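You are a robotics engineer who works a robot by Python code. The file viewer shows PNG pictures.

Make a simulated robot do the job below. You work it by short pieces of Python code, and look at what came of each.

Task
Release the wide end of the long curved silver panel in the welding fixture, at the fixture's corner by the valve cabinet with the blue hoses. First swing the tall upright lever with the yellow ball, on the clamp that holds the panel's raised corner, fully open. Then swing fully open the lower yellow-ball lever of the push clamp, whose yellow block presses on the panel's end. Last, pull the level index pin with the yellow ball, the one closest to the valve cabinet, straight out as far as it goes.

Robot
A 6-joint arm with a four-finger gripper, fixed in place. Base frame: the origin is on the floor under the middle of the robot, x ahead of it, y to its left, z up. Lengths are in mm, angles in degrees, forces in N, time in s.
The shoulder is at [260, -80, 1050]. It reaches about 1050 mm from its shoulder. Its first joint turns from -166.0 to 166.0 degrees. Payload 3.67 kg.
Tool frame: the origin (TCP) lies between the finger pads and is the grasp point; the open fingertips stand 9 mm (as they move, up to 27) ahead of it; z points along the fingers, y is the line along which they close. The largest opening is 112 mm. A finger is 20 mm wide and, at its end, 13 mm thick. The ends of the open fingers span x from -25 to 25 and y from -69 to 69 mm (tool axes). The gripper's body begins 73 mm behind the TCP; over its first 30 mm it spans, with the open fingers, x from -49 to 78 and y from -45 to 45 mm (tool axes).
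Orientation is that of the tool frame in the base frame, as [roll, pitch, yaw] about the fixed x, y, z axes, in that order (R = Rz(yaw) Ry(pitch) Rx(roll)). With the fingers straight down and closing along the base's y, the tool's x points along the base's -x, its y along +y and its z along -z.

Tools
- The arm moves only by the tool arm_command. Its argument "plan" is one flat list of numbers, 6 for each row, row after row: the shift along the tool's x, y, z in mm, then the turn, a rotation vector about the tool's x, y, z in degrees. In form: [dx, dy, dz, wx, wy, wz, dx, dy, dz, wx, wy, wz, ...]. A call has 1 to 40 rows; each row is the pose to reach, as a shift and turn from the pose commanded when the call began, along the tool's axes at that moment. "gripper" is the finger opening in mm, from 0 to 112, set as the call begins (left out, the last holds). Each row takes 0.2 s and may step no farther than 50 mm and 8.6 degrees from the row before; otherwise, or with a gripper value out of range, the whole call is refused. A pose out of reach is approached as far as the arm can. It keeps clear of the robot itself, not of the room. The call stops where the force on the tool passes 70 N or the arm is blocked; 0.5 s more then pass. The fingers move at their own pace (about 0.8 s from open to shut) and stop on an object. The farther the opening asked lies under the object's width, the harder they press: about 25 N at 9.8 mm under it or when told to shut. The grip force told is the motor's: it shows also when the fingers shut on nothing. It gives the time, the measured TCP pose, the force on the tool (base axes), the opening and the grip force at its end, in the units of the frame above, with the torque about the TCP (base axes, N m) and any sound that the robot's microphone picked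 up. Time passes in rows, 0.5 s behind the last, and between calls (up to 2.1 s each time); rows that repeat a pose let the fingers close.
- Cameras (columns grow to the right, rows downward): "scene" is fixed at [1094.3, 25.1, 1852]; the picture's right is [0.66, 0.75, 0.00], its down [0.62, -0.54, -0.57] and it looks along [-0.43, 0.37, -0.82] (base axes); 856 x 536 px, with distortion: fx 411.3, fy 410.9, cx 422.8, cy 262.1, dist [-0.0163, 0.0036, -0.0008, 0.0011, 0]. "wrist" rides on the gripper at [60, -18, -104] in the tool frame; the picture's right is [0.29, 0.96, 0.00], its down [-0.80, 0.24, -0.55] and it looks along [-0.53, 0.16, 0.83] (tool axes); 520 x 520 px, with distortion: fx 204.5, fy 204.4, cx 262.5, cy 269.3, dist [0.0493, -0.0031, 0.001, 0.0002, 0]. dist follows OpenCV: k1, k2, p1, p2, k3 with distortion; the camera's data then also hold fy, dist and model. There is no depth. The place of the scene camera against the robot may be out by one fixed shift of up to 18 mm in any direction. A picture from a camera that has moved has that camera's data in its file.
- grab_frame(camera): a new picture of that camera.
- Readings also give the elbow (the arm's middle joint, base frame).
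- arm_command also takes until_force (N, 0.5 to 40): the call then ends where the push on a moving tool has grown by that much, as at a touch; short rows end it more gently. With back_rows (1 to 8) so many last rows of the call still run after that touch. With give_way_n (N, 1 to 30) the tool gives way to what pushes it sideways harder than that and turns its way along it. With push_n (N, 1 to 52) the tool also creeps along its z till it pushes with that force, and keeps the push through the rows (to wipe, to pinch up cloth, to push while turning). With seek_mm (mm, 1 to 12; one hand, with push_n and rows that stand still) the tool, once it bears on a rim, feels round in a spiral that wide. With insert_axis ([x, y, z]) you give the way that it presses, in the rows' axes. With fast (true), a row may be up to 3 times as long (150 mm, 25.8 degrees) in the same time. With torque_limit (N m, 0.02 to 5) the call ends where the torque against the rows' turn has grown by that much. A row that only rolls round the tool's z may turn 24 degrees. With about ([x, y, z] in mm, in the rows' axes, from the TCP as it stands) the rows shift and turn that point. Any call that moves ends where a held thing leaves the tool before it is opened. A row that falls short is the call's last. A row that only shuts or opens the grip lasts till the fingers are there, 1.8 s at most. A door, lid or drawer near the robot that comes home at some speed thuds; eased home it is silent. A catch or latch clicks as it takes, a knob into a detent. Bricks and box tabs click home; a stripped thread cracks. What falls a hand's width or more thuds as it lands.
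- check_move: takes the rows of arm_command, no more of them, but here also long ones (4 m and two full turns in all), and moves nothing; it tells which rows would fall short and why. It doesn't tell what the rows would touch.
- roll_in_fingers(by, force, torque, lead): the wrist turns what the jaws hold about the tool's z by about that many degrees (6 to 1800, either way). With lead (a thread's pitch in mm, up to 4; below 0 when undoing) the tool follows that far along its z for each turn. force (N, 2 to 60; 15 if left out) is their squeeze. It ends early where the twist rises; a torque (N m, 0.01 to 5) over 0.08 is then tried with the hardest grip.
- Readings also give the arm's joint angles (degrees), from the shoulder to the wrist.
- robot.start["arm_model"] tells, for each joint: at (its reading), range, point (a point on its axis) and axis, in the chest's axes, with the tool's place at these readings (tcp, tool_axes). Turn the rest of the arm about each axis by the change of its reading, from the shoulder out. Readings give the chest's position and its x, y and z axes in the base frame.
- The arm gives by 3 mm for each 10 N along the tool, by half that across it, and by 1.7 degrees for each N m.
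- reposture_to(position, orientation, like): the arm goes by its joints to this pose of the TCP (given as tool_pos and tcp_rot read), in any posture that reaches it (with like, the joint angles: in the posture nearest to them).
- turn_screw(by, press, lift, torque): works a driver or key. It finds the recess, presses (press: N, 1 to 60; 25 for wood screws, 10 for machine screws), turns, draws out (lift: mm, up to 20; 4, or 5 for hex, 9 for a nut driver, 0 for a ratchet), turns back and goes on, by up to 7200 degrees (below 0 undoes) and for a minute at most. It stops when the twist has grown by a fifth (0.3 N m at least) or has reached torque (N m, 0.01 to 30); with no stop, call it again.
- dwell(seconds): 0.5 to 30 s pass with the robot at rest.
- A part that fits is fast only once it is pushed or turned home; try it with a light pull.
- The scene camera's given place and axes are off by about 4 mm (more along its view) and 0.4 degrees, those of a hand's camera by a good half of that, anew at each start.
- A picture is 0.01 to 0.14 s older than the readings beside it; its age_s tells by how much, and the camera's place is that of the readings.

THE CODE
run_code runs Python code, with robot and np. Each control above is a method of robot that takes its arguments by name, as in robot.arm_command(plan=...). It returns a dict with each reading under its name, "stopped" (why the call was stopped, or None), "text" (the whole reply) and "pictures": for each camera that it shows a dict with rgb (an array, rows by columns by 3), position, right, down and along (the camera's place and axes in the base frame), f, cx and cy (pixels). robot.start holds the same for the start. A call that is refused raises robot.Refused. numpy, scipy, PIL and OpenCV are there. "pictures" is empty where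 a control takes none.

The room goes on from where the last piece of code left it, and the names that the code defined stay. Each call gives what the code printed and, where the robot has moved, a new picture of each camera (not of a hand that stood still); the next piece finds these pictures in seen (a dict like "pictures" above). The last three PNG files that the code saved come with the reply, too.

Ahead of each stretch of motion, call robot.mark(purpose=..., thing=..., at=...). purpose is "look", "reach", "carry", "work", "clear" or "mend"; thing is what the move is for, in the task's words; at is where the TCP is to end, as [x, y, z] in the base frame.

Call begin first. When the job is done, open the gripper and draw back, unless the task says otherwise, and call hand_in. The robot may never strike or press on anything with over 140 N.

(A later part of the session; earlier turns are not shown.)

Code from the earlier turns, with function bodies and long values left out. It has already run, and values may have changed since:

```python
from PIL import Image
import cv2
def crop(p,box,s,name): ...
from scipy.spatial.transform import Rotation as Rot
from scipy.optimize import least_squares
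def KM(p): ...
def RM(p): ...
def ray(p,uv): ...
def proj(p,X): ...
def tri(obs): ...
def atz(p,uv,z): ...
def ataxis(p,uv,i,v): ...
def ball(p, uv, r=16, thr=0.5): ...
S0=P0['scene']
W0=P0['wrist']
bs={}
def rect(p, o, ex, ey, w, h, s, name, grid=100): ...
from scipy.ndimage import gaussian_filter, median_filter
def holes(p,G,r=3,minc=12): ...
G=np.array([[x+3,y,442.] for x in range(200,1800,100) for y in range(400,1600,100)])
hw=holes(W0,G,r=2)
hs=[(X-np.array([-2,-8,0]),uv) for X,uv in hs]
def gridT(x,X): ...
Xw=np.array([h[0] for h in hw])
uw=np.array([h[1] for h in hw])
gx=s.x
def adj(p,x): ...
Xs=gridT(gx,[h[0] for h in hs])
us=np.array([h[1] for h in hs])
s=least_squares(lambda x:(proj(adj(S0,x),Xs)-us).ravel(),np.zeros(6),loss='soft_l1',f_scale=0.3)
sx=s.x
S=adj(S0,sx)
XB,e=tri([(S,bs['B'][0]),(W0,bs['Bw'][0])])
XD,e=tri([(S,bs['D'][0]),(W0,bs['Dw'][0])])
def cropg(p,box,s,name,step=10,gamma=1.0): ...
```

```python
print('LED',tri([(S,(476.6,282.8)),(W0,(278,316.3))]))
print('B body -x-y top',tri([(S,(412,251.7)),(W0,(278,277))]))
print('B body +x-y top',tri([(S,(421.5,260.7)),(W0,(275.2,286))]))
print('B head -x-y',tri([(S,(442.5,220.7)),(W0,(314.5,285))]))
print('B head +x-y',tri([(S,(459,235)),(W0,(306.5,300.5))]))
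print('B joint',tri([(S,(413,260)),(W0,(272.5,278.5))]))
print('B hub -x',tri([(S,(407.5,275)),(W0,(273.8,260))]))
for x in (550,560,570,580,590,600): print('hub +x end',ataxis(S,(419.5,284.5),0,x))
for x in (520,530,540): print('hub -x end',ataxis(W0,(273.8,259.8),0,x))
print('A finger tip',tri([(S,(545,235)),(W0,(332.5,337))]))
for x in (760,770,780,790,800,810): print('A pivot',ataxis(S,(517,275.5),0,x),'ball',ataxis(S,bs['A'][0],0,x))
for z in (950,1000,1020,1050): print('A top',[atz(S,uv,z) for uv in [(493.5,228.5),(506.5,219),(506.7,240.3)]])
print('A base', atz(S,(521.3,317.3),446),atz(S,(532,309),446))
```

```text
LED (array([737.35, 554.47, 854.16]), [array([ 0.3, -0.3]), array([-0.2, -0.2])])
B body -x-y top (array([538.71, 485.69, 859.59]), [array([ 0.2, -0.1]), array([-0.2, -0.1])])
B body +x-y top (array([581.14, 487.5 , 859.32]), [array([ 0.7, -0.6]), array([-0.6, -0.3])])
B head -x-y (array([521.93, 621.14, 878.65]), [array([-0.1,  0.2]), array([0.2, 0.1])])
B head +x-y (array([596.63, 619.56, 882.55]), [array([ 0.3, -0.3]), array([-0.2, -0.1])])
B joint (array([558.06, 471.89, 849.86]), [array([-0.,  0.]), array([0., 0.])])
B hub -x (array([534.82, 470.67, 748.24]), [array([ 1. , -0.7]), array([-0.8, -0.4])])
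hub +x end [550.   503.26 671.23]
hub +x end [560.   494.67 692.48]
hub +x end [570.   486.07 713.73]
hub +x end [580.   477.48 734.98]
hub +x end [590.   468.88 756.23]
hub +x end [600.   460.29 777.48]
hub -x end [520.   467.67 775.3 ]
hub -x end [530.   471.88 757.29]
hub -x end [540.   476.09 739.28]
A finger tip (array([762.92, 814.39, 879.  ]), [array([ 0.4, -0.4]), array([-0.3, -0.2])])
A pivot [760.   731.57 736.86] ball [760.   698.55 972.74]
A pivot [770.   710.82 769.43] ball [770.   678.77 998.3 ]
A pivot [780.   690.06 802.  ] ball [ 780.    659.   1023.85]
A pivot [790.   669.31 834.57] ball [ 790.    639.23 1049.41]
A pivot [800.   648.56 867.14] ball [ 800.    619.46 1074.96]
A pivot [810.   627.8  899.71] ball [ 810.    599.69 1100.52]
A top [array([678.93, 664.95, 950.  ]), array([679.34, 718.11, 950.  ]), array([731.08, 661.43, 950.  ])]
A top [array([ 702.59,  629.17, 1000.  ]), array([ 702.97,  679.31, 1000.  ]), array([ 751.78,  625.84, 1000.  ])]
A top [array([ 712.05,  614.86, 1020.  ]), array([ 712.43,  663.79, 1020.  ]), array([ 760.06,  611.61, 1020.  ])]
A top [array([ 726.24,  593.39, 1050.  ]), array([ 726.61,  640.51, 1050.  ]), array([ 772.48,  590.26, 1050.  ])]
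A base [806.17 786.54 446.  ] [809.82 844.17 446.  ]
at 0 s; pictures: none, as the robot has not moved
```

```python
AM=robot.start['arm_model'];CH=np.array(robot.start['chest position']);CA=np.array(robot.start['chest axes']).T
q0=np.array(AM['at']);RNG=np.array(AM['range']);PT=np.array(AM['point']);AX=np.array(AM['axis'])
def fk(q,pts=False):
    R=np.eye(3);t=np.zeros(3);P=[]
    for i in range(7):
        P.append(CH+CA@(R@PT[i]+t))
        if i==2: continue
        Ri=Rot.from_rotvec(AX[i]/np.linalg.norm(AX[i])*np.radians(q[i]-q0[i])).as_matrix()
        t=R@(PT[i]-Ri@PT[i])+t;R=R@Ri
    p=CH+CA@(R@np.array(AM['tcp'])+t);Rt=CA@R@np.array(AM['tool_axes']).T
    return (p,Rt,np.array(P)) if pts else (p,Rt)
IDX=[0,1,3,4,5,6]
def ik(p,R,qs):
    def f(x):
        q=np.zeros(7);q[IDX]=x;pp,RR=fk(q)
        return np.r_[pp-p,200*Rot.from_matrix(RR@R.T).as_rotvec()]
    s=least_squares(f,np.clip(np.array(qs)[IDX],RNG[IDX,0]+.01,RNG[IDX,1]-.01),bounds=(RNG[IDX,0],RNG[IDX,1]))
    q=np.zeros(7);q[IDX]=s.x;return q,np.linalg.norm(s.fun)
print(fk(q0,True))
def ori(az,tilt,roll=0):
    # fingers point to azimuth az (90=+y), tilt below level; roll 0: camera (tool x) underneath
    a,t=np.radians([az,tilt]);z=np.array([np.cos(a)*np.cos(t),np.sin(a)*np.cos(t),-np.sin(t)])
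    x=np.array([-np.cos(a)*np.sin(t),-np.sin(a)*np.sin(t),-np.cos(t)]);y=np.cross(z,x)
    return np.array([x,y,z]).T@Rot.from_rotvec([0,0,np.radians(roll)]).as_matrix()
pivA=np.array([812,624,906.]);pivB=np.array([532,472,745.])
def arc(piv,r,a): return piv+r*np.array([0,-np.sin(np.radians(a)),np.cos(np.radians(a))])
for az,t0,t1 in [(90,30,30),(90,40,10),(75,30,30)]:
    q=np.array([-40,30,0,60,0,30,0.]);print(az,t0,t1)
    for a in (8,35,65,95,125,140):
        q,e=ik(arc(pivA,201,a),ori(az,t0+(t1-t0)*(a-8)/132),q);print(a,arc(pivA,201,a),q,round(e,1),fk(q,True)[2][[3,5]].round().ravel())
for az,t0,t1 in [(90,70,70),(90,80,50),(90,50,50)]:
    q=np.array([-60,10,0,40,0,60,0.]);print(az,t0,t1)
    for a in (28,55,85,115,140):
        q,e=ik(arc(pivB,225,a),ori(az,t0+(t1-t0)*(a-28)/112),q);print(a,arc(pivB,225,a),q,round(e,1),fk(q,True)[2][[3,5]].round().ravel())
for z in (650,700,750,800): print(z,[atz(S,uv,z).round() for uv in [(111,303),(272,215),(314,263),(143,373)]])
print(tri([(S,(314,263)),(W0,(222,216))]),tri([(S,(272,215)),(W0,(248,118))]))
```

```text
(array([ 189.46,  323.54, 1372.24]), array([[-1.,  0.,  0.],
       [ 0.,  1., -0.],
       [-0.,  0., -1.]]), array([[ 259.25,  -79.36,  900.23],
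       [ 259.28,  -79.4 , 1050.23],
       [ 258.3 ,  -76.55, 1177.33],
       [ 242.47,  -32.23, 1473.13],
       [ 207.06,   67.61, 1542.82],
       [ 189.37,  323.54, 1608.74],
       [ 189.41,  323.51, 1538.74]]))
90 30 30
8 [ 812.    596.03 1105.04] [-43.45  50.82   0.    46.29  56.11  49.24 -72.01] 0.0 [ 516.  164. 1287.  812.  391. 1223.]
35 [ 812.    508.71 1070.65] [-37.16  43.77   0.    64.52  65.77  49.19 -88.87] 0.0 [ 516.  115. 1329.  812.  304. 1189.]
65 [812.   441.83 990.95] [ -31.42   44.68    0.     75.93   74.82   49.98 -106.44] 0.0 [ 538.   91. 1324.  812.  237. 1109.]
95 [812.   423.76 888.48] [ -29.2    52.88    0.     77.98   82.33   49.71 -120.05] 0.0 [ 575.   97. 1274.  812.  219. 1007.]
125 [812.   459.35 790.71] [ -31.43   64.68    0.     70.32   87.34   47.72 -125.36] 0.0 [ 601.  129. 1195.  812.  255.  909.]
140 [812.   494.8  752.03] [ -33.97   70.84    0.     62.99   87.96   45.95 -123.65] 0.0 [ 602.  152. 1152.  812.  290.  870.]
90 40 10
8 [ 812.    596.03 1105.04] [-45.88  53.3    0.    38.18  40.33  55.5  -57.63] 0.0 [ 513.  182. 1271.  812.  415. 1257.]
35 [ 812.    508.71 1070.65] [-38.3   43.72   0.    62.97  59.37  49.23 -83.  ] 0.0 [ 512.  120. 1329.  812.  312. 1202.]
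65 [812.   441.83 990.95] [ -30.51   45.22    0.     76.63   79.11   51.39 -110.52] 0.0 [ 543.   88. 1320.  812.  231. 1098.]
95 [812.   423.76 888.48] [ -26.6    55.82    0.     78.88   93.39   57.2  -130.88] 0.0 [ 593.   88. 1255.  812.  202.  970.]
125 [812.   459.35 790.71] [ -27.77   70.76    0.     69.5   103.09   62.09 -140.2 ] 0.0 [ 625.  113. 1152.  812.  229.  846.]
140 [812.   494.8  752.03] [ -29.93   78.59    0.     60.64  106.86   63.1  -140.61] 0.0 [ 626.  132. 1095.  812.  262.  793.]
75 30 30
8 [ 812.    596.03 1105.04] [-47.21  44.78   0.    58.36  52.25  30.72 -62.76] 0.0 [ 481.  161. 1323.  759.  398. 1223.]
35 [ 812.    508.71 1070.65] [-40.2   38.64   0.    74.02  69.23  31.91 -85.09] 0.0 [ 485.  112. 1356.  759.  311. 1189.]
65 [812.   441.83 990.95] [ -33.35   40.12    0.     84.9    86.21   35.23 -109.35] 0.0 [ 513.   88. 1349.  759.  244. 1109.]
95 [812.   423.76 888.48] [ -30.33   49.      0.     87.34   99.36   38.11 -128.14] 0.0 [ 558.   95. 1298.  759.  226. 1007.]
125 [812.   459.35 790.71] [ -32.32   61.2     0.     80.33  107.7    38.05 -136.82] 0.0 [ 590.  130. 1219.  759.  261.  909.]
140 [812.   494.8  752.03] [ -34.89   67.26    0.     73.45  109.35   36.25 -136.38] 0.0 [ 593.  153. 1177.  759.  297.  870.]
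90 70 70
28 [532.   366.37 943.66] [-61.32  20.52   0.   116.96  21.64  26.43 -46.77] 0.0 [ 349.   84. 1433.  532.  285. 1166.]
55 [532.   287.69 874.05] [-54.02  23.49   0.   126.14  40.37  18.07 -73.26] 0.0 [ 380.   87. 1423.  532.  207. 1096.]
85 [532.   247.86 764.61] [ -43.12   38.51    0.    126.1    84.52   14.52 -129.45] 0.0 [ 475.  122. 1357.  532.  167.  987.]
115 [532.   268.08 649.91] [ -39.     56.83    0.    119.82  121.01   18.07 -171.57] 0.0 [ 552.  158. 1249.  532.  187.  872.]
140 [532.   327.37 572.64] [ -44.94   68.12    0.    106.94  123.41   16.86 -167.86] 0.0 [ 548.  209. 1171.  532.  246.  795.]
90 80 50
28 [532.   366.37 943.66] [-64.08  22.64   0.   113.46   7.58  35.12 -31.8 ] 0.0 [ 347.  101. 1426.  532.  325. 1177.]
55 [532.   287.69 874.05] [-55.81  23.56   0.   126.18  31.69  18.47 -63.33] 0.0 [ 375.   91. 1423.  532.  218. 1100.]
85 [532.   247.86 764.61] [ -37.7    39.53    0.    128.08  100.21   20.07 -150.35] 0.0 [ 497.  105. 1352.  532.  147.  978.]
115 [532.   268.08 649.91] [ -33.08   59.82    0.    119.67  115.36   31.83 -172.  ] 15.4 [ 583.  132. 1229.  551.  146.  852.]
140 [532.   327.37 572.64] [ -36.77   73.15    0.    106.93  119.12   38.63 -172.  ] 20.3 [ 594.  170. 1135.  557.  185.  759.]
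90 50 50
28 [532.   366.37 943.66] [ -49.48   20.31    0.    120.67   76.18   25.47 -107.98] 0.0 [ 379.   61. 1434.  532.  214. 1125.]
55 [532.   287.69 874.05] [ -37.09   26.47    0.    130.24   95.89   31.03 -142.26] 0.0 [ 439.   56. 1412.  532.  136. 1055.]
85 [532.   247.86 764.61] [ -28.11   44.41    0.    131.32  111.53   37.77 -172.  ] 4.8 [ 546.   74. 1325.  538.   98.  948.]
115 [532.   268.08 649.91] [ -30.28   61.94    0.    118.81  112.4    38.54 -172.  ] 23.1 [ 599.  119. 1214.  561.  127.  839.]
140 [532.   327.37 572.64] [ -36.77   73.15    0.    106.93  119.12   38.63 -172.  ] 20.3 [ 594.  170. 1135.  557.  185.  759.]
650 [array([ -77., -303.,  650.]), array([-67., 293., 650.]), array([229., 292., 650.]), array([ 232., -310.,  650.])]
700 [array([ -28., -289.,  700.]), array([-17., 282., 700.]), array([266., 281., 700.]), array([ 268., -295.,  700.])]
750 [array([  22., -274.,  750.]), array([ 32., 271., 750.]), array([303., 270., 750.]), array([ 305., -281.,  750.])]
800 [array([  71., -260.,  800.]), array([ 81., 260., 800.]), array([339., 259., 800.]), array([ 341., -266.,  800.])]
(array([375.39, 247.  , 849.53]), [array([-0.5,  0.2]), array([0.4, 0.3])]) (array([116.87, 257.39, 834.76]), [array([ 1.6, -0.4]), array([-1.8, -1.4])])
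at 0 s; pictures: none, as the robot has not moved
```

```python
from scipy.spatial.transform import Slerp
def poseof(r): return np.array(r['tool_pos'],float),Rot.from_euler('xyz',r['tcp_rot'],degrees=True).as_matrix()
CMD=poseof(robot.start); LAST=robot.start
def rows(poses,base=None):
    p0,R0=base or CMD;out=[]
    for p,R in poses: out+=list(R0.T@(np.array(p)-p0))+list(np.degrees(Rot.from_matrix(R0.T@R).as_rotvec()))
    return [round(float(v),3) for v in out]
def show(r):
    print({k:r.get(k) for k in('stopped','time','tool_pos','tcp_rot','contact_force','torque','opening','finger_force','joint angles')})
    ex=[l for l in r['text'].split('\n') if not l.startswith(('time','tool_pos','tcp_rot','contact_force','torque','opening','finger_force','joint angles','elbow','chest'))]
    if ex: print(ex)
def go(poses,**kw):
    global CMD,LAST
    r=robot.arm_command(plan=rows(poses),**kw);LAST=r;show(r)
    CMD=(np.array(poses[-1][0],float),poses[-1][1]) if not r['stopped'] else poseof(r)
    return r
def ease(n,a=0.25):
    t=np.linspace(0,1,2001);v=np.minimum(1,np.minimum(t,1-t)/a+0.05);s=np.cumsum(v);s=(s-s[0])/(s[-1]-s[0]);return np.interp(np.arange(1,n+1)/n,t,s)
def bez(ctrl,R0,R1,vmax=45,wmax=7.5,rs=(0,1),n=None):
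    from math import comb
    ctrl=np.array(ctrl,float);k=len(ctrl)-1;t=np.linspace(0,1,400)
    C=sum(comb(k,i)*((1-t)**(k-i)*t**i)[:,None]*ctrl[i] for i in range(k+1))
    L=np.r_[0,np.cumsum(np.linalg.norm(np.diff(C,axis=0),axis=1))];sl=Slerp([0,1],Rot.from_matrix([R0,R1]))
    for m in ([n] if n else range(2,41)):
        s=ease(m);P=np.array([np.interp(s*L[-1],L,C[:,j]) for j in range(3)]).T
        Rs=sl(np.clip((s-rs[0])/(rs[1]-rs[0]),0,1))
        dP=np.linalg.norm(np.diff(np.vstack([ctrl[0],P]),axis=0),axis=1).max()
        RR=Rot.concatenate([Rot.from_matrix(R0),Rs]);dR=np.degrees((RR[:-1].inv()*RR[1:]).magnitude()).max()
        if dP<=vmax and dR<=wmax: break
    return list(zip(P,Rs.as_matrix()))
def simik(poses,q=None,every=3):
    q=np.array(q if q is not None else LAST['joint angles'])
    for i,(p,R) in enumerate(poses):
        q,e=ik(p,R,q)
        if i%every==0 or i==len(poses)-1 or e>1: print(i,np.round(p),q.round(),round(e,1),fk(q,True)[2][[3,5]].round().ravel())
    return q
RA=ori(90,30);XA=np.array([814,592,1110.])
pre=XA-110*RA[:,2]
path=bez([CMD[0],[520,300,1330],pre-120*RA[:,2],pre],CMD[1],RA)
print(len(path));simik(path)
print(robot.check_move(plan=rows(path))['text'])
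```

```text
21
0 [ 197.  323. 1370.] [-109.    1.    0.   75.   -1.  104.  108.] 0.0 [ 244.  -36. 1474.  195.  321. 1607.]
3 [ 266.  320. 1360.] [-102.   -4.    0.   83.   -6.   97.   93.] 0.0 [ 257.  -68. 1476.  247.  298. 1595.]
6 [ 393.  323. 1337.] [-86.  -9.   0.  93.  -9.  79.  63.] 0.0 [ 258. -104. 1475.  351.  260. 1561.]
9 [ 521.  338. 1307.] [-67.  -7.   0.  98.  -1.  59.  28.] 0.0 [ 256.  -88. 1476.  469.  230. 1511.]
12 [ 644.  368. 1269.] [-50.   4.   0.  92.  21.  47. -15.] 0.0 [ 305.  -26. 1470.  597.  218. 1446.]
15 [ 756.  418. 1221.] [-39.  21.   0.  77.  46.  49. -55.] 0.0 [ 409.   40. 1430.  729.  234. 1366.]
18 [ 811.  479. 1176.] [-36.  36.   0.  62.  57.  54. -74.] 0.0 [ 486.   88. 1370.  806.  277. 1299.]
20 [ 814.  497. 1165.] [-37.  39.   0.  59.  59.  54. -78.] 0.0 [ 497.   99. 1355.  814.  292. 1283.]
every row is in reach
at 0 s; pictures: scene, wrist
```

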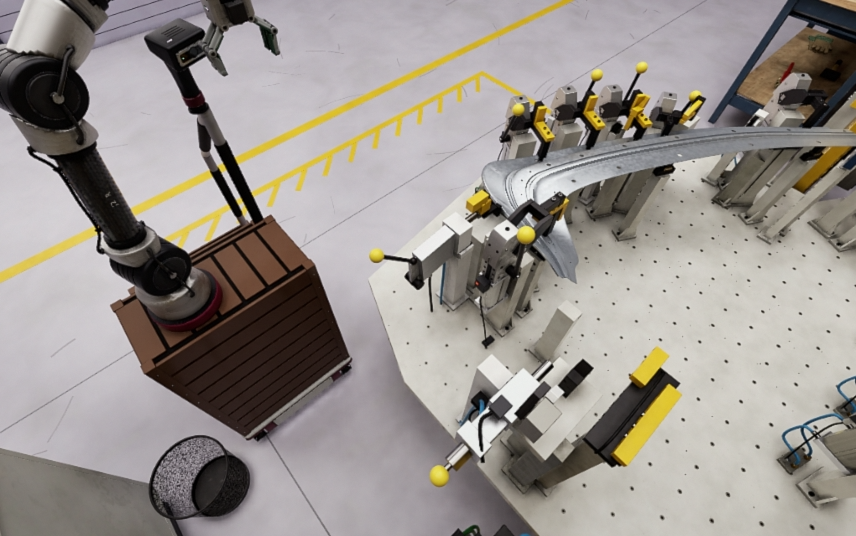

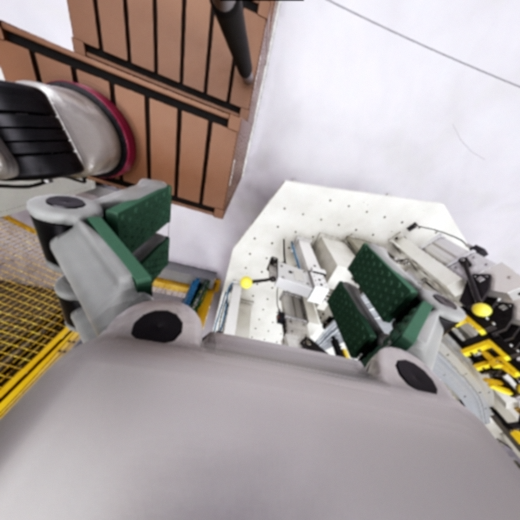

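```python
robot.mark(purpose='reach',thing='tall upright lever with the yellow ball',at=[float(v) for v in pre])
r=go(path,gripper=80)
W1=r['pictures']['wrist'];S1=adj(r['pictures']['scene'],sx)
print({k:v for k,v in W1.items() if k!='rgb'})
im=Image.fromarray(W1['rgb']).rotate(180).resize((1300,1300),Image.BICUBIC);im.save('a.png')
```

```text
{'stopped': None, 'time': 5.4, 'tool_pos': [813.4, 496.2, 1167.2], 'tcp_rot': [179.6, 59.8, -90.6], 'contact_force': [-0.1, 0.5, 0.5], 'torque': [0.01, -0.01, 0.01], 'opening': 80.1, 'finger_force': 0.1, 'joint angles': [-37.1, 38.2, 0.0, 59.8, 58.2, 54.0, -77.0]}
["joints allow a turn about the tool's z of: [250.0, -90.0]"]
Traceback (most recent call last):
  File "code9", line 4, in <module>
    W1=r['pictures']['wrist'];S1=adj(r['pictures']['scene'],sx)
       ~~~~~~~~~~~~~^^^^^^^^^
KeyError: 'wrist'
at 5 s; pictures: scene, wrist
```

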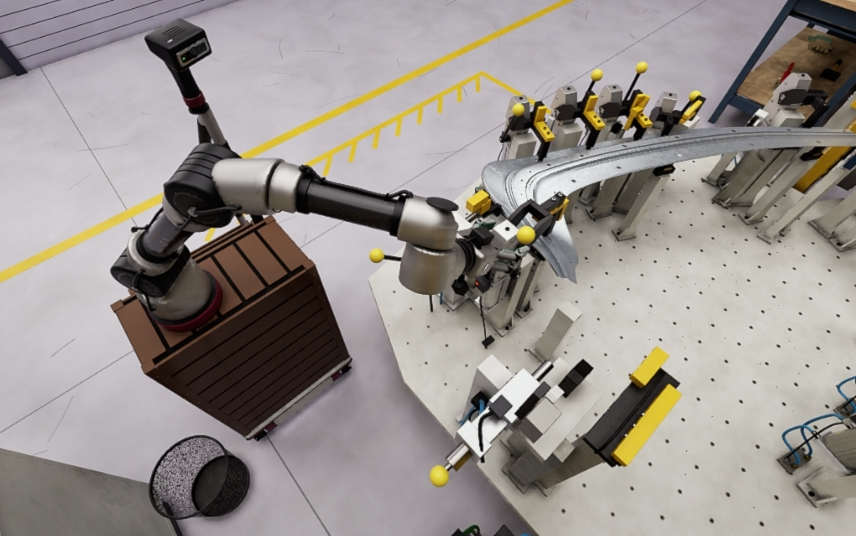

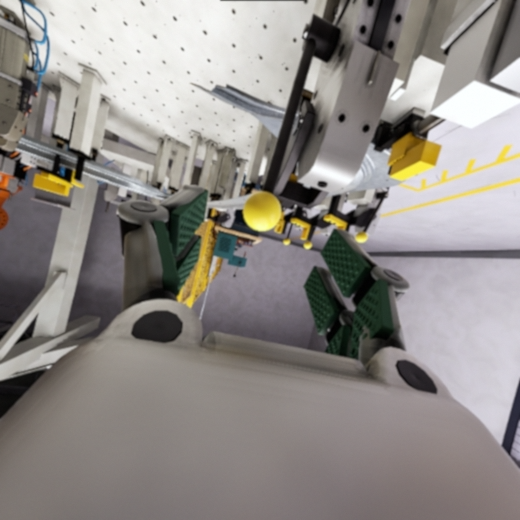

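```python
W1=seen['wrist'];S1=adj(seen['scene'],sx)
print({k:v for k,v in W1.items() if k!='rgb'})
c,a=ball(W1,(262,211),r=32);print(c,np.degrees(a))
XA,e=tri([(S,bs['A'][0]),(W1,c)]);print(XA,e,np.linalg.norm(XA-W1['position'])*np.sin(a))
cropg(W1,(250,0,420,130),7,'a.png',gamma=0.55)
cropg(W1,(220,100,460,260),5,'b.png',gamma=0.7)
```

```text
{'position': array([ 832.9,  375.6, 1167.7]), 'right': array([-0.96, -0.14, -0.25]), 'down': array([-0.24, -0.08,  0.97]), 'along': array([-0.15,  0.99,  0.04]), 'f': 204.5, 'cx': 262.5, 'cy': 269.3, 'fy': 204.4, 'dist': array([ 0.05, -0.  ,  0.  ,  0.  ,  0.  ]), 'model': 'radial', 'age_s': 0.12}
[262.05 211.95] 5.187422282260651
[ 816.09  585.41 1119.41] [array([-0.3, -0.4]), array([-1. , -0.7])] 19.5252736392655
at 5 s; pictures: a.png, b.png
```

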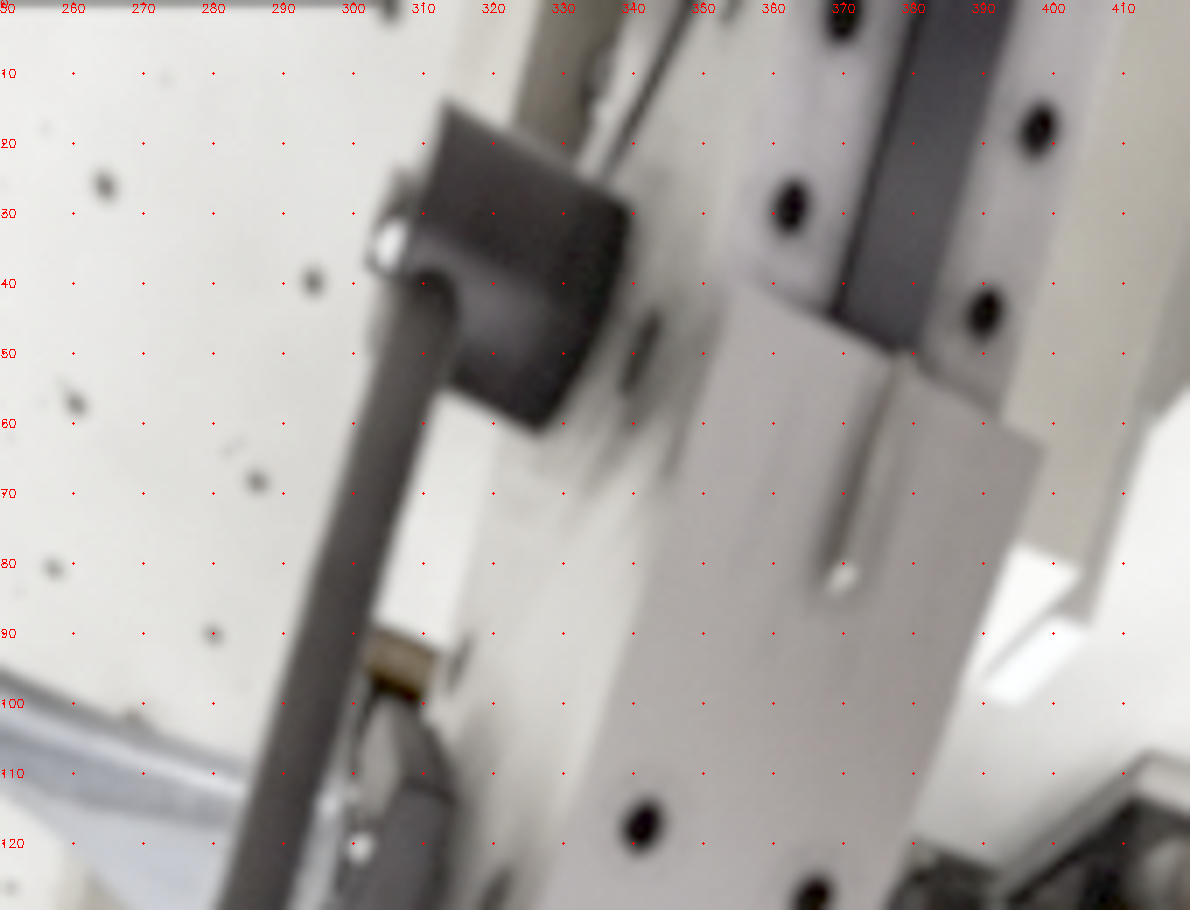

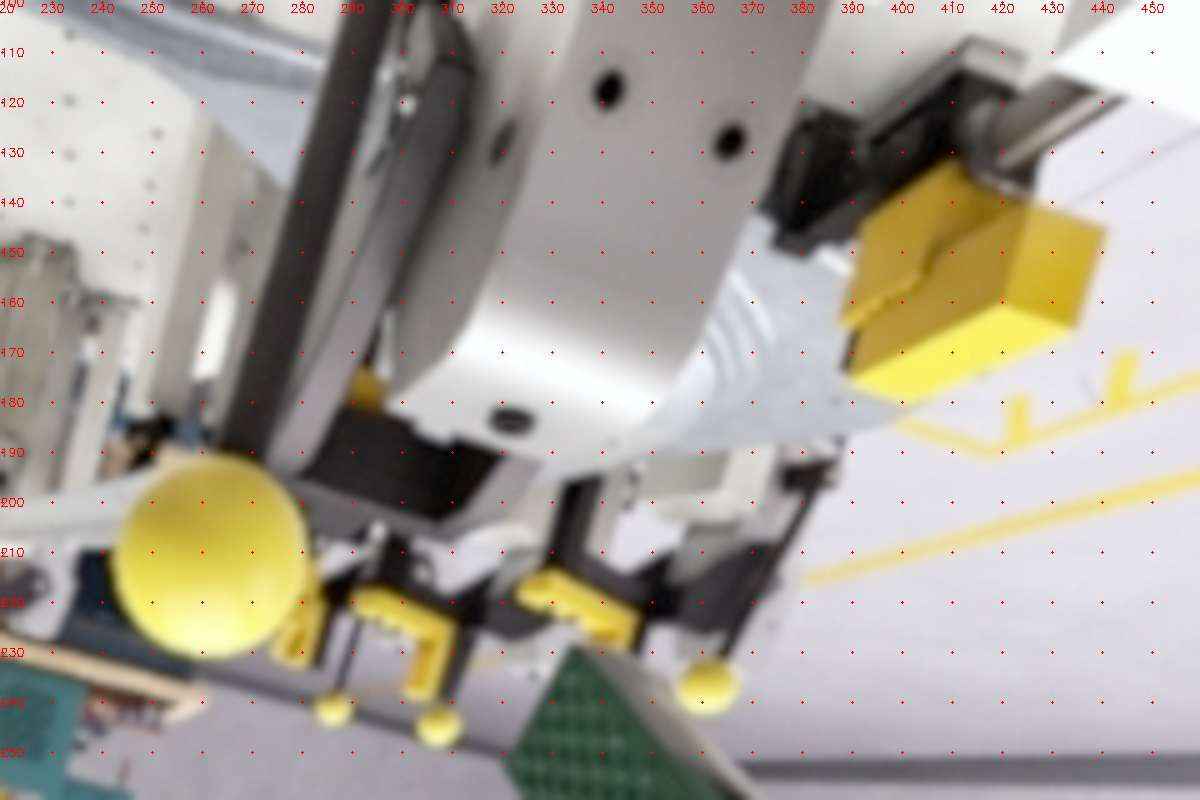

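```python
print(tri([(S,(517.3,275.3)),(W1,(305.3,34))]))
# silhouette lines of the hub (axis along x): distance in the y-z plane from each ray to the axis = radius
def dyz(p,uv,c):
    d=ray(p,uv)[1:];d=d/np.linalg.norm(d);v=c-p['position'][1:];return abs(d[0]*v[1]-d[1]*v[0])
ob=[(W1,(314,14.5)),(W1,(324,20.5)),(W1,(334,26.2)),(W1,(314,55.8)),(W1,(320,58.7)),(W1,(326,61.4)),(S,(506.3,272.5)),(S,(511.5,277)),(S,(512.5,264.8)),(S,(514.5,266.3))]
s=least_squares(lambda x:[dyz(p,uv,x[:2])-x[2] for p,uv in ob],[628,900,18]);print(s.x,s.fun)
pa=s.x[:2];v=XA[1:]-pa;print(np.linalg.norm(v),np.degrees(np.arctan2(-v[0],v[1])))
print('rod x', [ataxis(W1,uv,2,z) for uv,z in [((310,43),918),((285.5,128),1005)]])
print('holes',tri([(S,(496.8,251.3)),(W1,(341.3,117.5))]),tri([(S,(489,244.3)),(W1,(365.7,128))]),tri([(S,(506.8,228.4)),(W1,(322,183.7))]))
def overlay(p,box,s,name,curves,gamma=0.7):
    im=Image.fromarray((255*(p['rgb']/255.)**gamma).astype(np.uint8)).crop(box); im=np.array(im.resize((int(im.width*s),int(im.height*s)),Image.BICUBIC))
    for C in curves:
        uv=((proj(p,C)-box[:2]+.5)*s).astype(np.int32);cv2.polylines(im,[uv],False,(255,0,0),1)
    Image.fromarray(im).save(name)
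def circ(x,c,r): return [[x,c[0]+r*np.cos(t),c[1]+r*np.sin(t)] for t in np.linspace(0,2*np.pi,40)]
cv=[circ(x,pa,s.x[2]) for x in (780,814)]+[[XA,[XA[0],*pa]]]
overlay(S,(485,215,555,300),12,'a.png',cv,0.5);overlay(W1,(230,0,360,240),5,'b.png',cv,0.5)
```

```text
(array([813.98, 619.26, 916.83]), [array([-0. , -0.6]), array([-0.5, -2. ])])
[615.44 921.29  12.64] [ 0.16 -0.5  -1.05 -0.51 -0.33 -0.27  0.55  0.84  0.41  0.7 ]
200.38840570407774 8.616413961498548
rod x [array([804.85, 625.75, 918.  ]), array([ 807.69,  634.72, 1005.  ])]
holes (array([ 767.87,  565.44, 1023.59]), [array([-0.1, -0.2]), array([-0.5, -0.4])]) (array([ 741.43,  566.37, 1024.16]), [array([0.1, 0. ]), array([0.1, 0.1])]) (array([ 754.63,  606.36, 1065.91]), [array([ 0., -0.]), array([-0.1, -0. ])])
at 5 s; pictures: a.png, b.png
```

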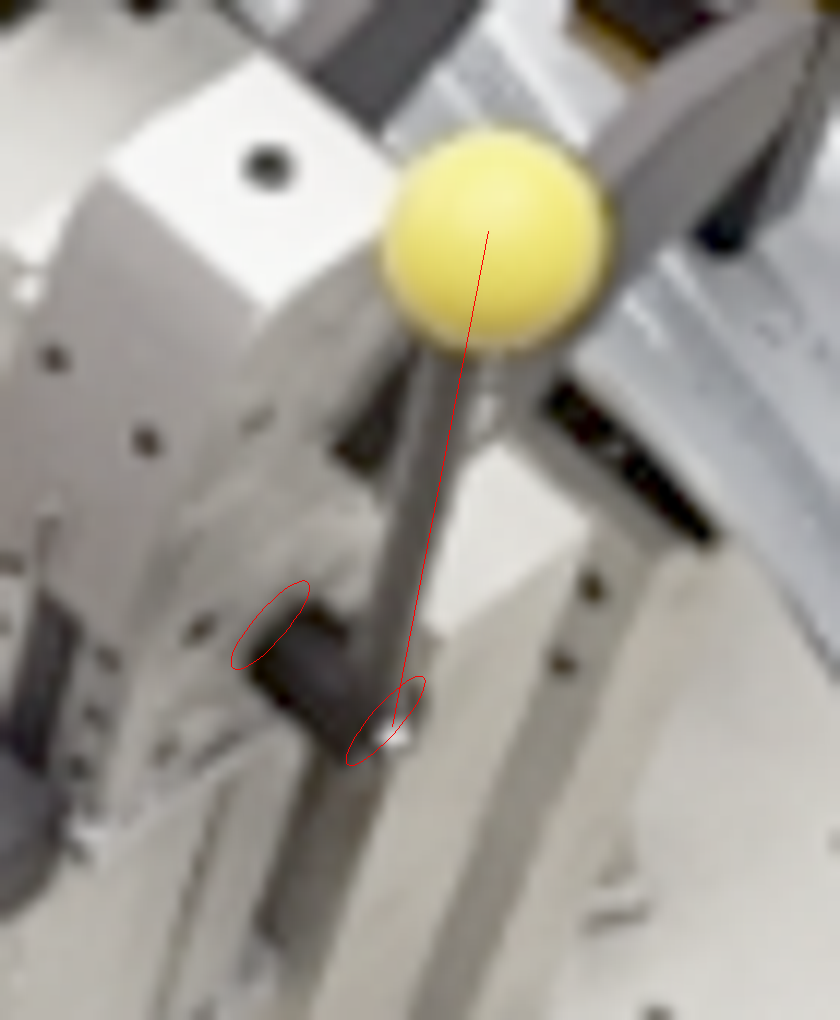

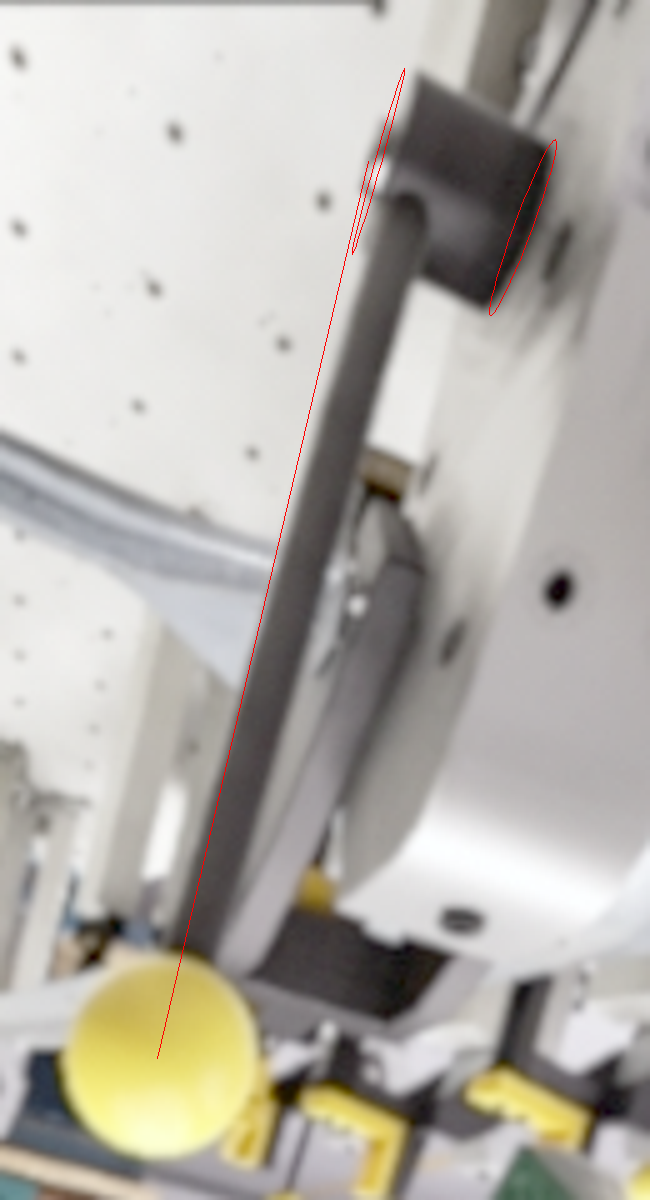

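```python
pivA=np.array([XA[0],616,920.3])
tgt=XA+np.array([0,0.5,-1.0])
robot.mark(purpose='reach',thing='tall upright lever with the yellow ball',at=[float(v) for v in tgt])
r=go(bez([CMD[0],tgt-45*RA[:,2],tgt],CMD[1],RA,vmax=25),gripper=62,)
if not r['stopped'] and np.linalg.norm(r['contact_force'])<5:
    r=go([CMD],gripper=0)
```

```text
{'stopped': None, 'time': 7.0, 'tool_pos': [815.0, 585.6, 1118.9], 'tcp_rot': [180.0, 59.9, -90.1], 'contact_force': [-0.4, 0.7, -0.5], 'torque': [-0.02, 0.0, 0.0], 'opening': 62.1, 'finger_force': 0.1, 'joint angles': [-42.8, 49.0, 0.0, 47.1, 55.4, 50.2, -71.3]}
["joints allow a turn about the tool's z of: [240.0, -100.0]"]
{'stopped': None, 'time': 8.4, 'tool_pos': [812.2, 585.5, 1120.0], 'tcp_rot': [179.6, 59.9, -90.0], 'contact_force': [-6.7, -1.8, 0.0], 'torque': [0.01, -0.04, 0.03], 'opening': 38.4, 'finger_force': 24.7, 'joint angles': [-42.8, 48.8, 0.0, 47.6, 55.9, 50.3, -71.7]}
['mean force: [-4.48, -1.66, 0.5]', "joints allow a turn about the tool's z of: [240.0, -100.0]"]
at 8 s; pictures: scene, wrist
```

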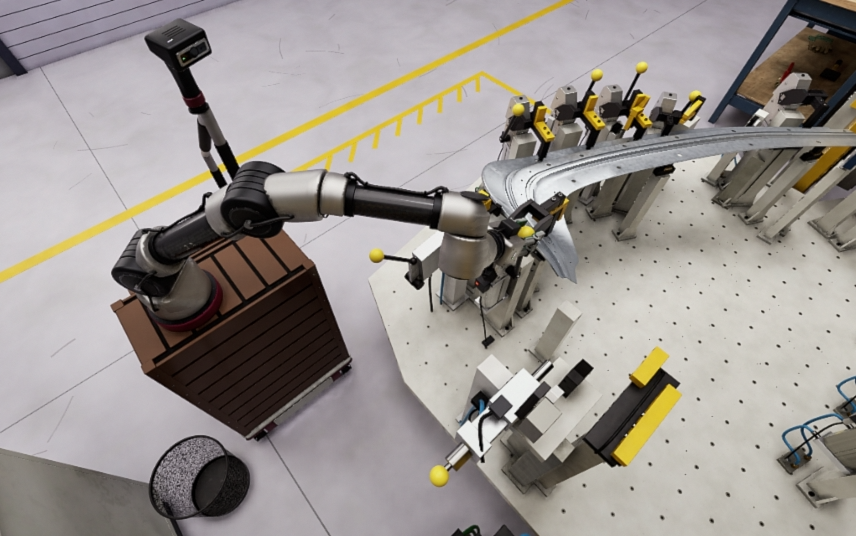

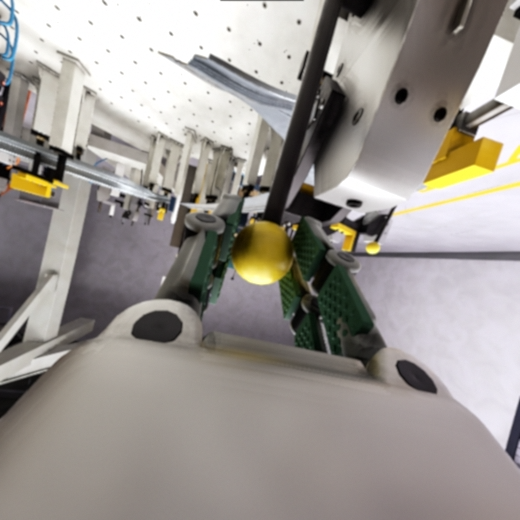

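```python
def inhand(W,uv=(262,253),r=48,R=20):
    c,a=ball(W,uv,r=r);X=W['position']+ray(W,c)*R/np.sin(a);p,Rt=poseof(LAST);return X,Rt.T@(X-p)
print(inhand(seen['wrist']))
pivA=np.array([812.7,616,920.3]);v=CMD[0]-pivA;rA=np.hypot(v[1],v[2]);a0=np.degrees(np.arctan2(-v[1],v[2]));print(rA,a0)
angs=a0+(60-a0)*ease(14,0.35)
path=[(arc(pivA,rA,a),RA) for a in angs]
robot.mark(purpose='work',thing='tall upright lever with the yellow ball',at=[float(v) for v in path[-1][0]])
r=go(path)
```

```text
(array([ 812.02,  595.36, 1115.95]), array([-1.44,  0.1 , 10.57]))
200.38619259807524 8.634898821481261
{'stopped': None, 'time': 11.5, 'tool_pos': [804.1, 439.6, 1028.8], 'tcp_rot': [178.9, 61.0, -89.5], 'contact_force': [-22.6, -8.2, 17.8], 'torque': [0.37, 0.17, 0.49], 'opening': 38.9, 'finger_force': 24.7, 'joint angles': [-31.4, 41.5, 0.0, 75.8, 73.0, 52.5, -103.1]}
["joints allow a turn about the tool's z of: [270.0, -70.0]"]
at 12 s; pictures: scene, wrist
```

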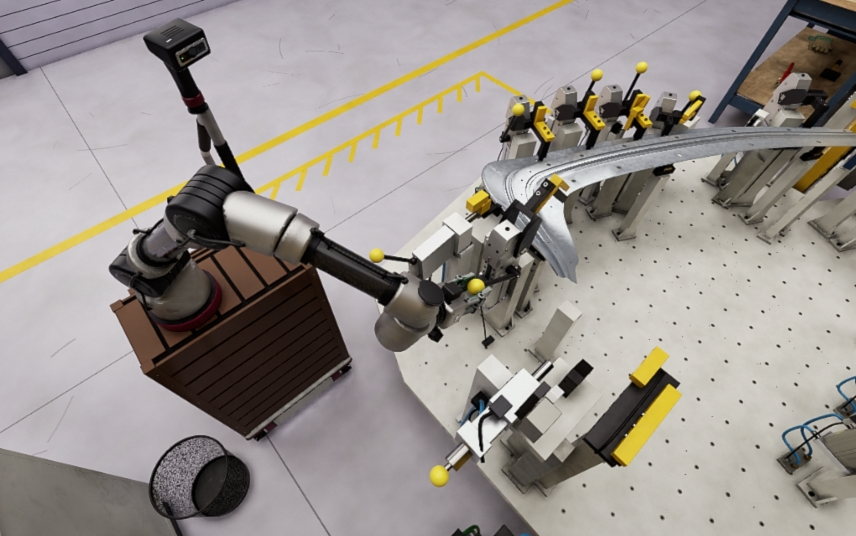

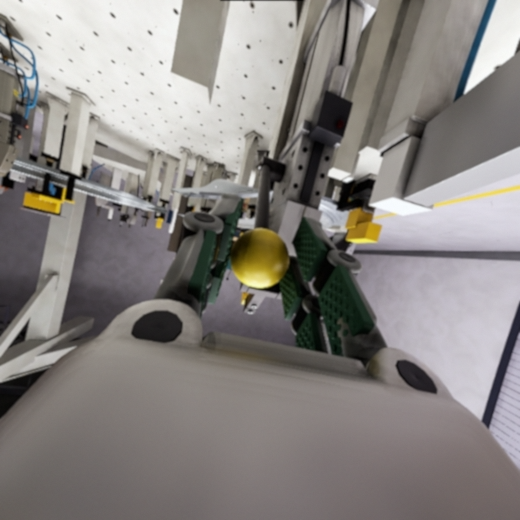

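```python
W2=seen['wrist'];S2=adj(seen['scene'],sx)
cw,aw=ball(W2,(260,258),r=48);cs,as_=ball(S2,(475.5,286),r=14)
X2,e=tri([(S2,cs),(W2,cw)]);p,Rt=poseof(LAST);print(X2,e,np.linalg.norm(X2-W2['position'])*np.sin(aw),Rt.T@(X2-p))
print(inhand(W2,(260,258)),inhand(W2,(260,258),R=19))
cropg(S2,(440,165,590,320),8,'a.png',gamma=0.6)
cropg(W2,(200,90,400,330),5,'b.png',gamma=0.6)
```

```text
[ 806.33  451.79 1030.  ] [array([0.3, 0.2]), array([1. , 0.5])] 19.093447762081045 [-6.95 -2.53 10.01]
(array([ 806.02,  458.26, 1029.91]), array([-10.01,  -2.39,  15.72])) (array([ 807.14,  451.25, 1029.8 ]), array([-6.51, -3.32,  9.62]))
at 12 s; pictures: a.png, b.png
```

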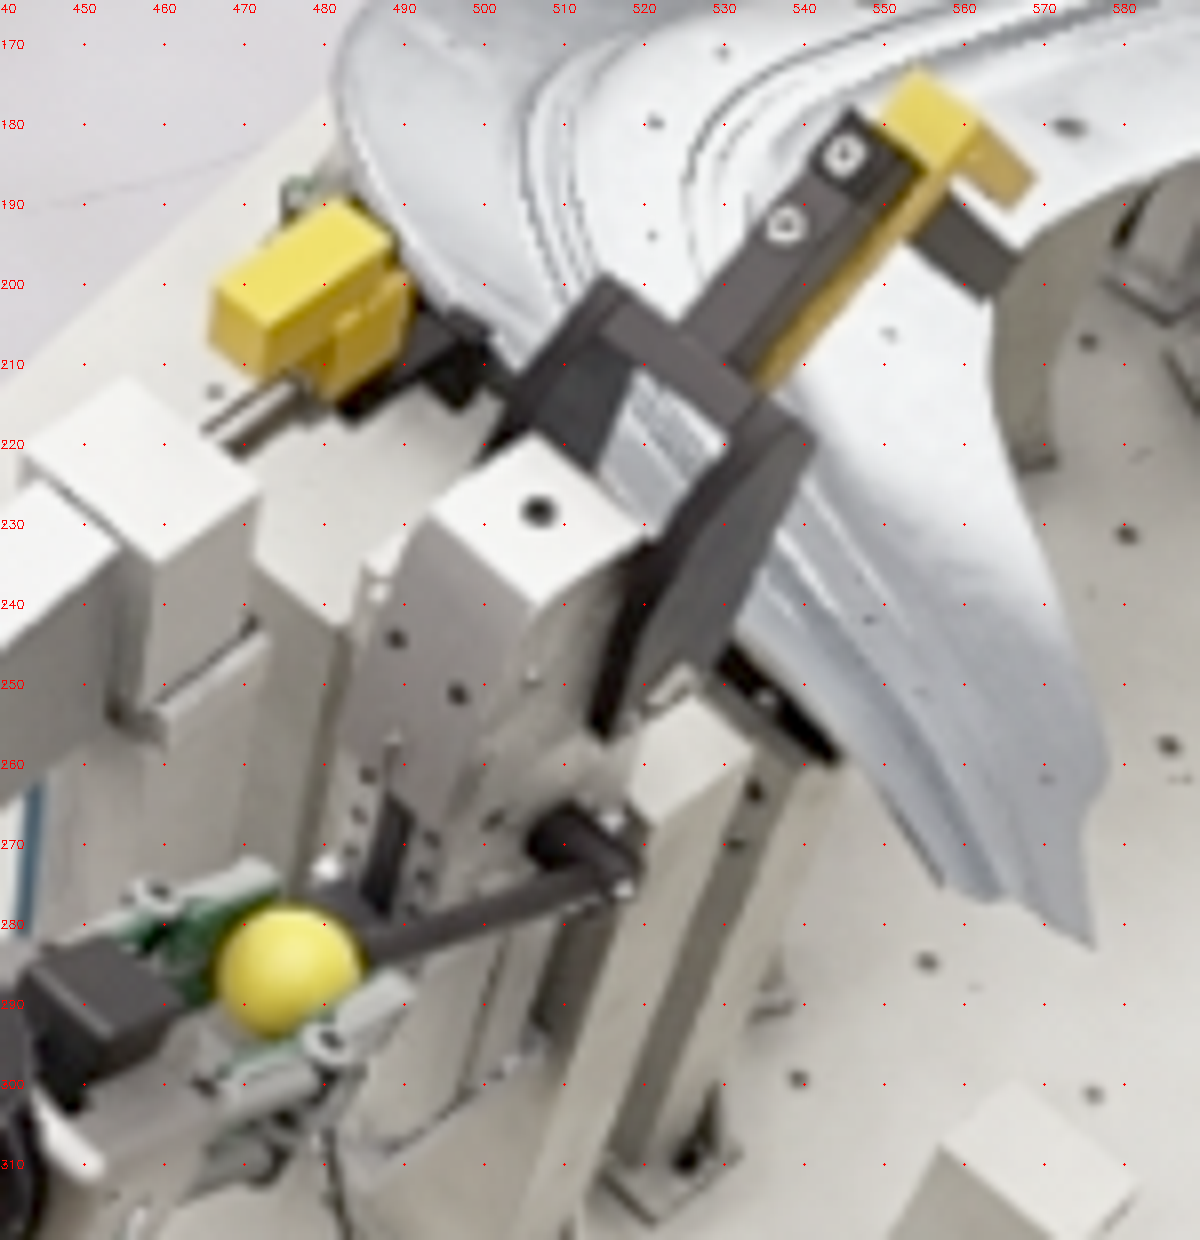

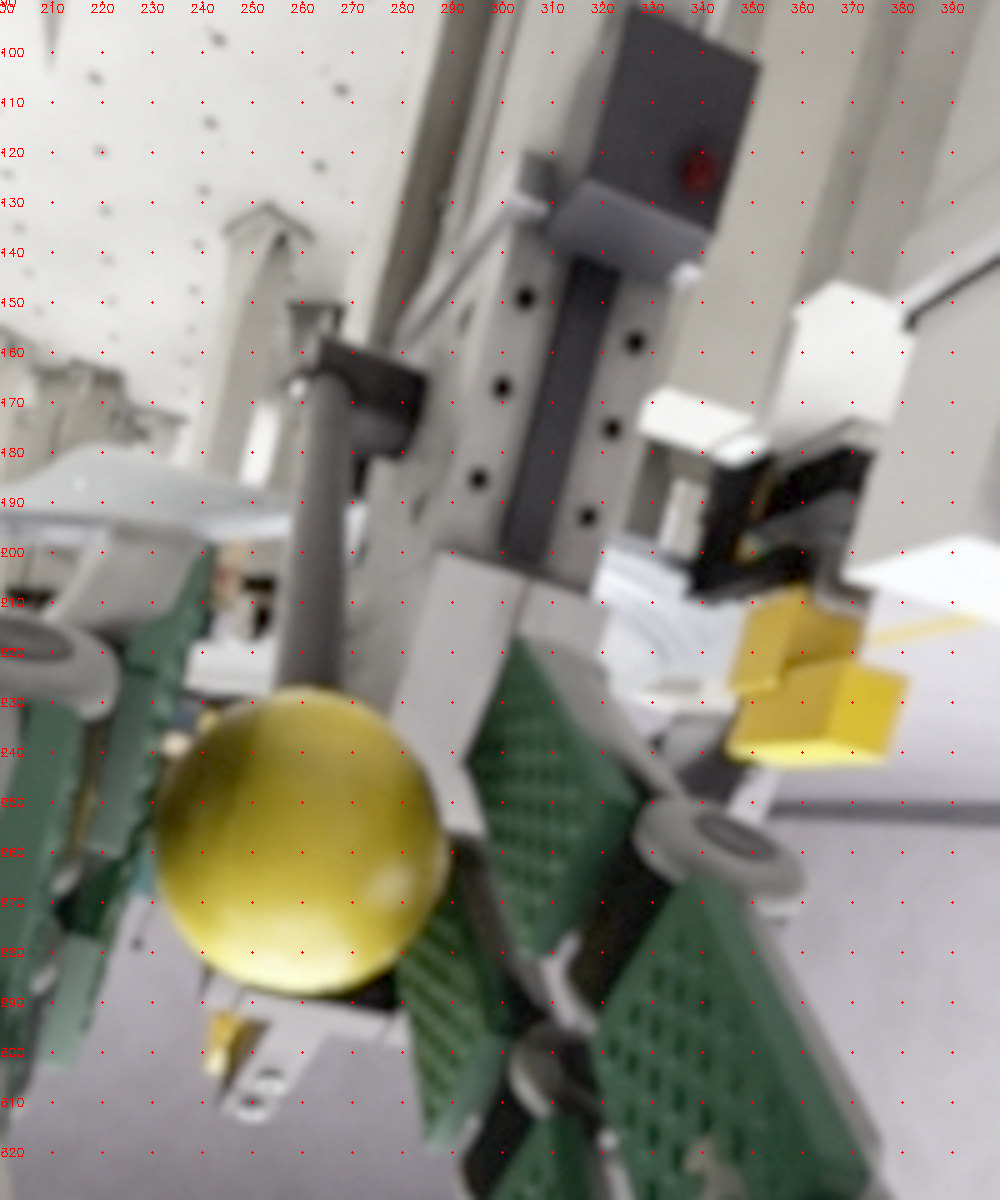

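```python
b0=[ataxis(S,uv,0,762) for uv in [(559.8,194),(553.3,198.3)]];b1=[ataxis(S,uv,0,762) for uv in [(545,183.7),(537.7,192.6)]]
print(b0,b1)
for b in (b0,b1): d=b[0]-b[1];print(np.degrees(np.arctan2(d[2],d[1])),np.linalg.norm(d))
offA=np.array([-6.5,-0.5,9.5])
def ballA(a,r=197.5):
    X=arc(np.array([0,616,920.3]),r,a);X[0]=803.6+(X[1]-451.8)*0.053;return X
aS=56.3
def poseA(a):
    k=np.clip((a-aS)/20,0,1);R=ori(90-3*k,30-0.65*(a-aS));return ballA(a)-R@offA,R
print(poseA(aS)[0],CMD[0])
simik([poseA(a) for a in np.arange(60,151,10)],every=1)
```

```text
[array([ 762.  ,  807.91, 1052.9 ]), array([ 762.  ,  779.37, 1056.43])] [array([ 762.  ,  708.13, 1153.97]), array([ 762.  ,  687.16, 1138.89])]
-7.039140324823893 28.758896411959263
35.71912924281553 25.833127765090612
[ 803.09  440.21 1029.  ] [ 812.7   442.46 1020.49]
0 [ 803.  434. 1018.] [ -31.   41.    0.   79.   78.   51. -108.] 0.0 [ 526.   79. 1342.  801.  224. 1127.]
1 [802. 419. 985.] [ -27.   44.    0.   84.   90.   54. -123.] 0.0 [ 547.   71. 1326.  794.  199. 1070.]
2 [801. 411. 951.] [ -25.   49.    0.   86.  100.   60. -134.] 0.0 [ 573.   68. 1298.  789.  182. 1010.]
3 [801. 408. 915.] [ -24.   55.    0.   86.  106.   67. -143.] 0.0 [ 599.   70. 1258.  789.  174.  948.]
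4 [801. 412. 880.] [ -23.   63.    0.   83.  111.   74. -148.] 0.0 [ 622.   77. 1210.  789.  176.  886.]
5 [802. 422. 845.] [ -24.   70.    0.   78.  116.   81. -151.] 0.0 [ 637.   87. 1156.  789.  186.  825.]
6 [802. 437. 813.] [ -25.   78.    0.   71.  120.   86. -153.] 0.0 [ 643.   99. 1098.  790.  205.  766.]
7 [803. 458. 784.] [ -27.   86.    0.   61.  124.   90. -152.] 0.0 [ 639.  112. 1036.  792.  233.  711.]
8 [805. 483. 759.] [ -29.   96.    0.   47.  129.   92. -149.] 0.0 [624. 124. 968. 794. 268. 661.]
9 [806. 512. 739.] [ -32.  109.    0.   24.  135.   89. -143.] 0.0 [590. 125. 877. 796. 310. 617.]
at 12 s; pictures: none, as the robot has not moved
```

```python
def tiltA(a): return np.interp(a,[56.3,100,120,150],[30,1.6,-8,-10])
def poseA(a):
    k=np.clip((a-aS)/20,0,1);R=ori(90-3*k,tiltA(a));return ballA(a)-R@offA,R
angs=aS+(90-aS)*ease(9,0.35)
d0=CMD[0]-poseA(aS)[0]
path=[(poseA(a)[0]+d0*max(0,1-(i+1)/3),poseA(a)[1]) for i,a in enumerate(angs)]
robot.mark(purpose='work',thing='tall upright lever with the yellow ball',at=[float(v) for v in poseA(120)[0]])
r=go(path)
def ftr(r,a):
    F=np.array(r['contact_force']);t=np.radians(a);return 'tang %.1f rad %.1f x %.1f'%(F@[0,-np.cos(t),-np.sin(t)],F@[0,-np.sin(t),np.cos(t)],F[0])
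print(ftr(r,90))
W=robot.grab_frame(camera='wrist')['pictures']['wrist'];print(inhand(W,(260,258),R=19.1))
```

```text
{'stopped': None, 'time': 13.7, 'tool_pos': [801.1, 400.5, 918.8], 'tcp_rot': [-177.9, 82.1, -91.2], 'contact_force': [2.0, -15.3, 6.3], 'torque': [0.23, -0.16, 0.03], 'opening': 39.6, 'finger_force': 25.0, 'joint angles': [-23.2, 54.4, 0.0, 87.2, 106.4, 67.5, -143.4]}
["joints allow a turn about the tool's z of: [310.0, -30.0]"]
tang -6.3 rad 15.3 x 2.0
(array([802.54, 417.49, 925.78]), array([-9.25, -0.5 , 15.93]))
at 14 s; pictures: scene, wrist
```

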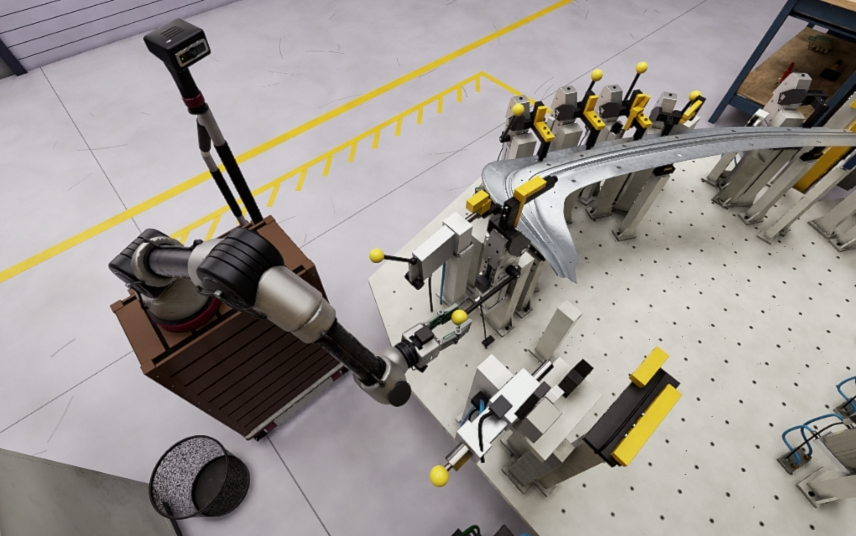

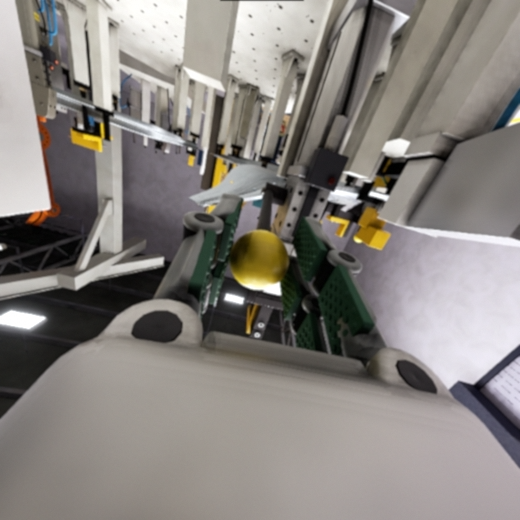

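```python
W3=seen['wrist'];S3=adj(seen['scene'],sx)
cw,aw=ball(W3,(259,259),r=48);cs,as_=ball(S3,(459,317),r=14)
X3,e=tri([(S3,cs),(W3,cw)]);p,Rt=poseof(LAST);print(X3,e,np.linalg.norm(X3-W3['position'])*np.sin(aw),Rt.T@(X3-p),np.hypot(X3[1]-616,X3[2]-920.3),cw,np.degrees(aw))
cropg(S3,(390,260,530,380),9,'a.png',gamma=0.6)
cropg(W3,(170,170,380,360),6,'b.png',gamma=0.6)
```

```text
[802.44 412.73 924.  ] [array([0.2, 0.1]), array([0.6, 0.4])] 18.39169611113125 [-6.83 -0.66 11.45] 203.30790416791143 [259.56 258.62] 7.875656514525198
at 14 s; pictures: a.png, b.png
```

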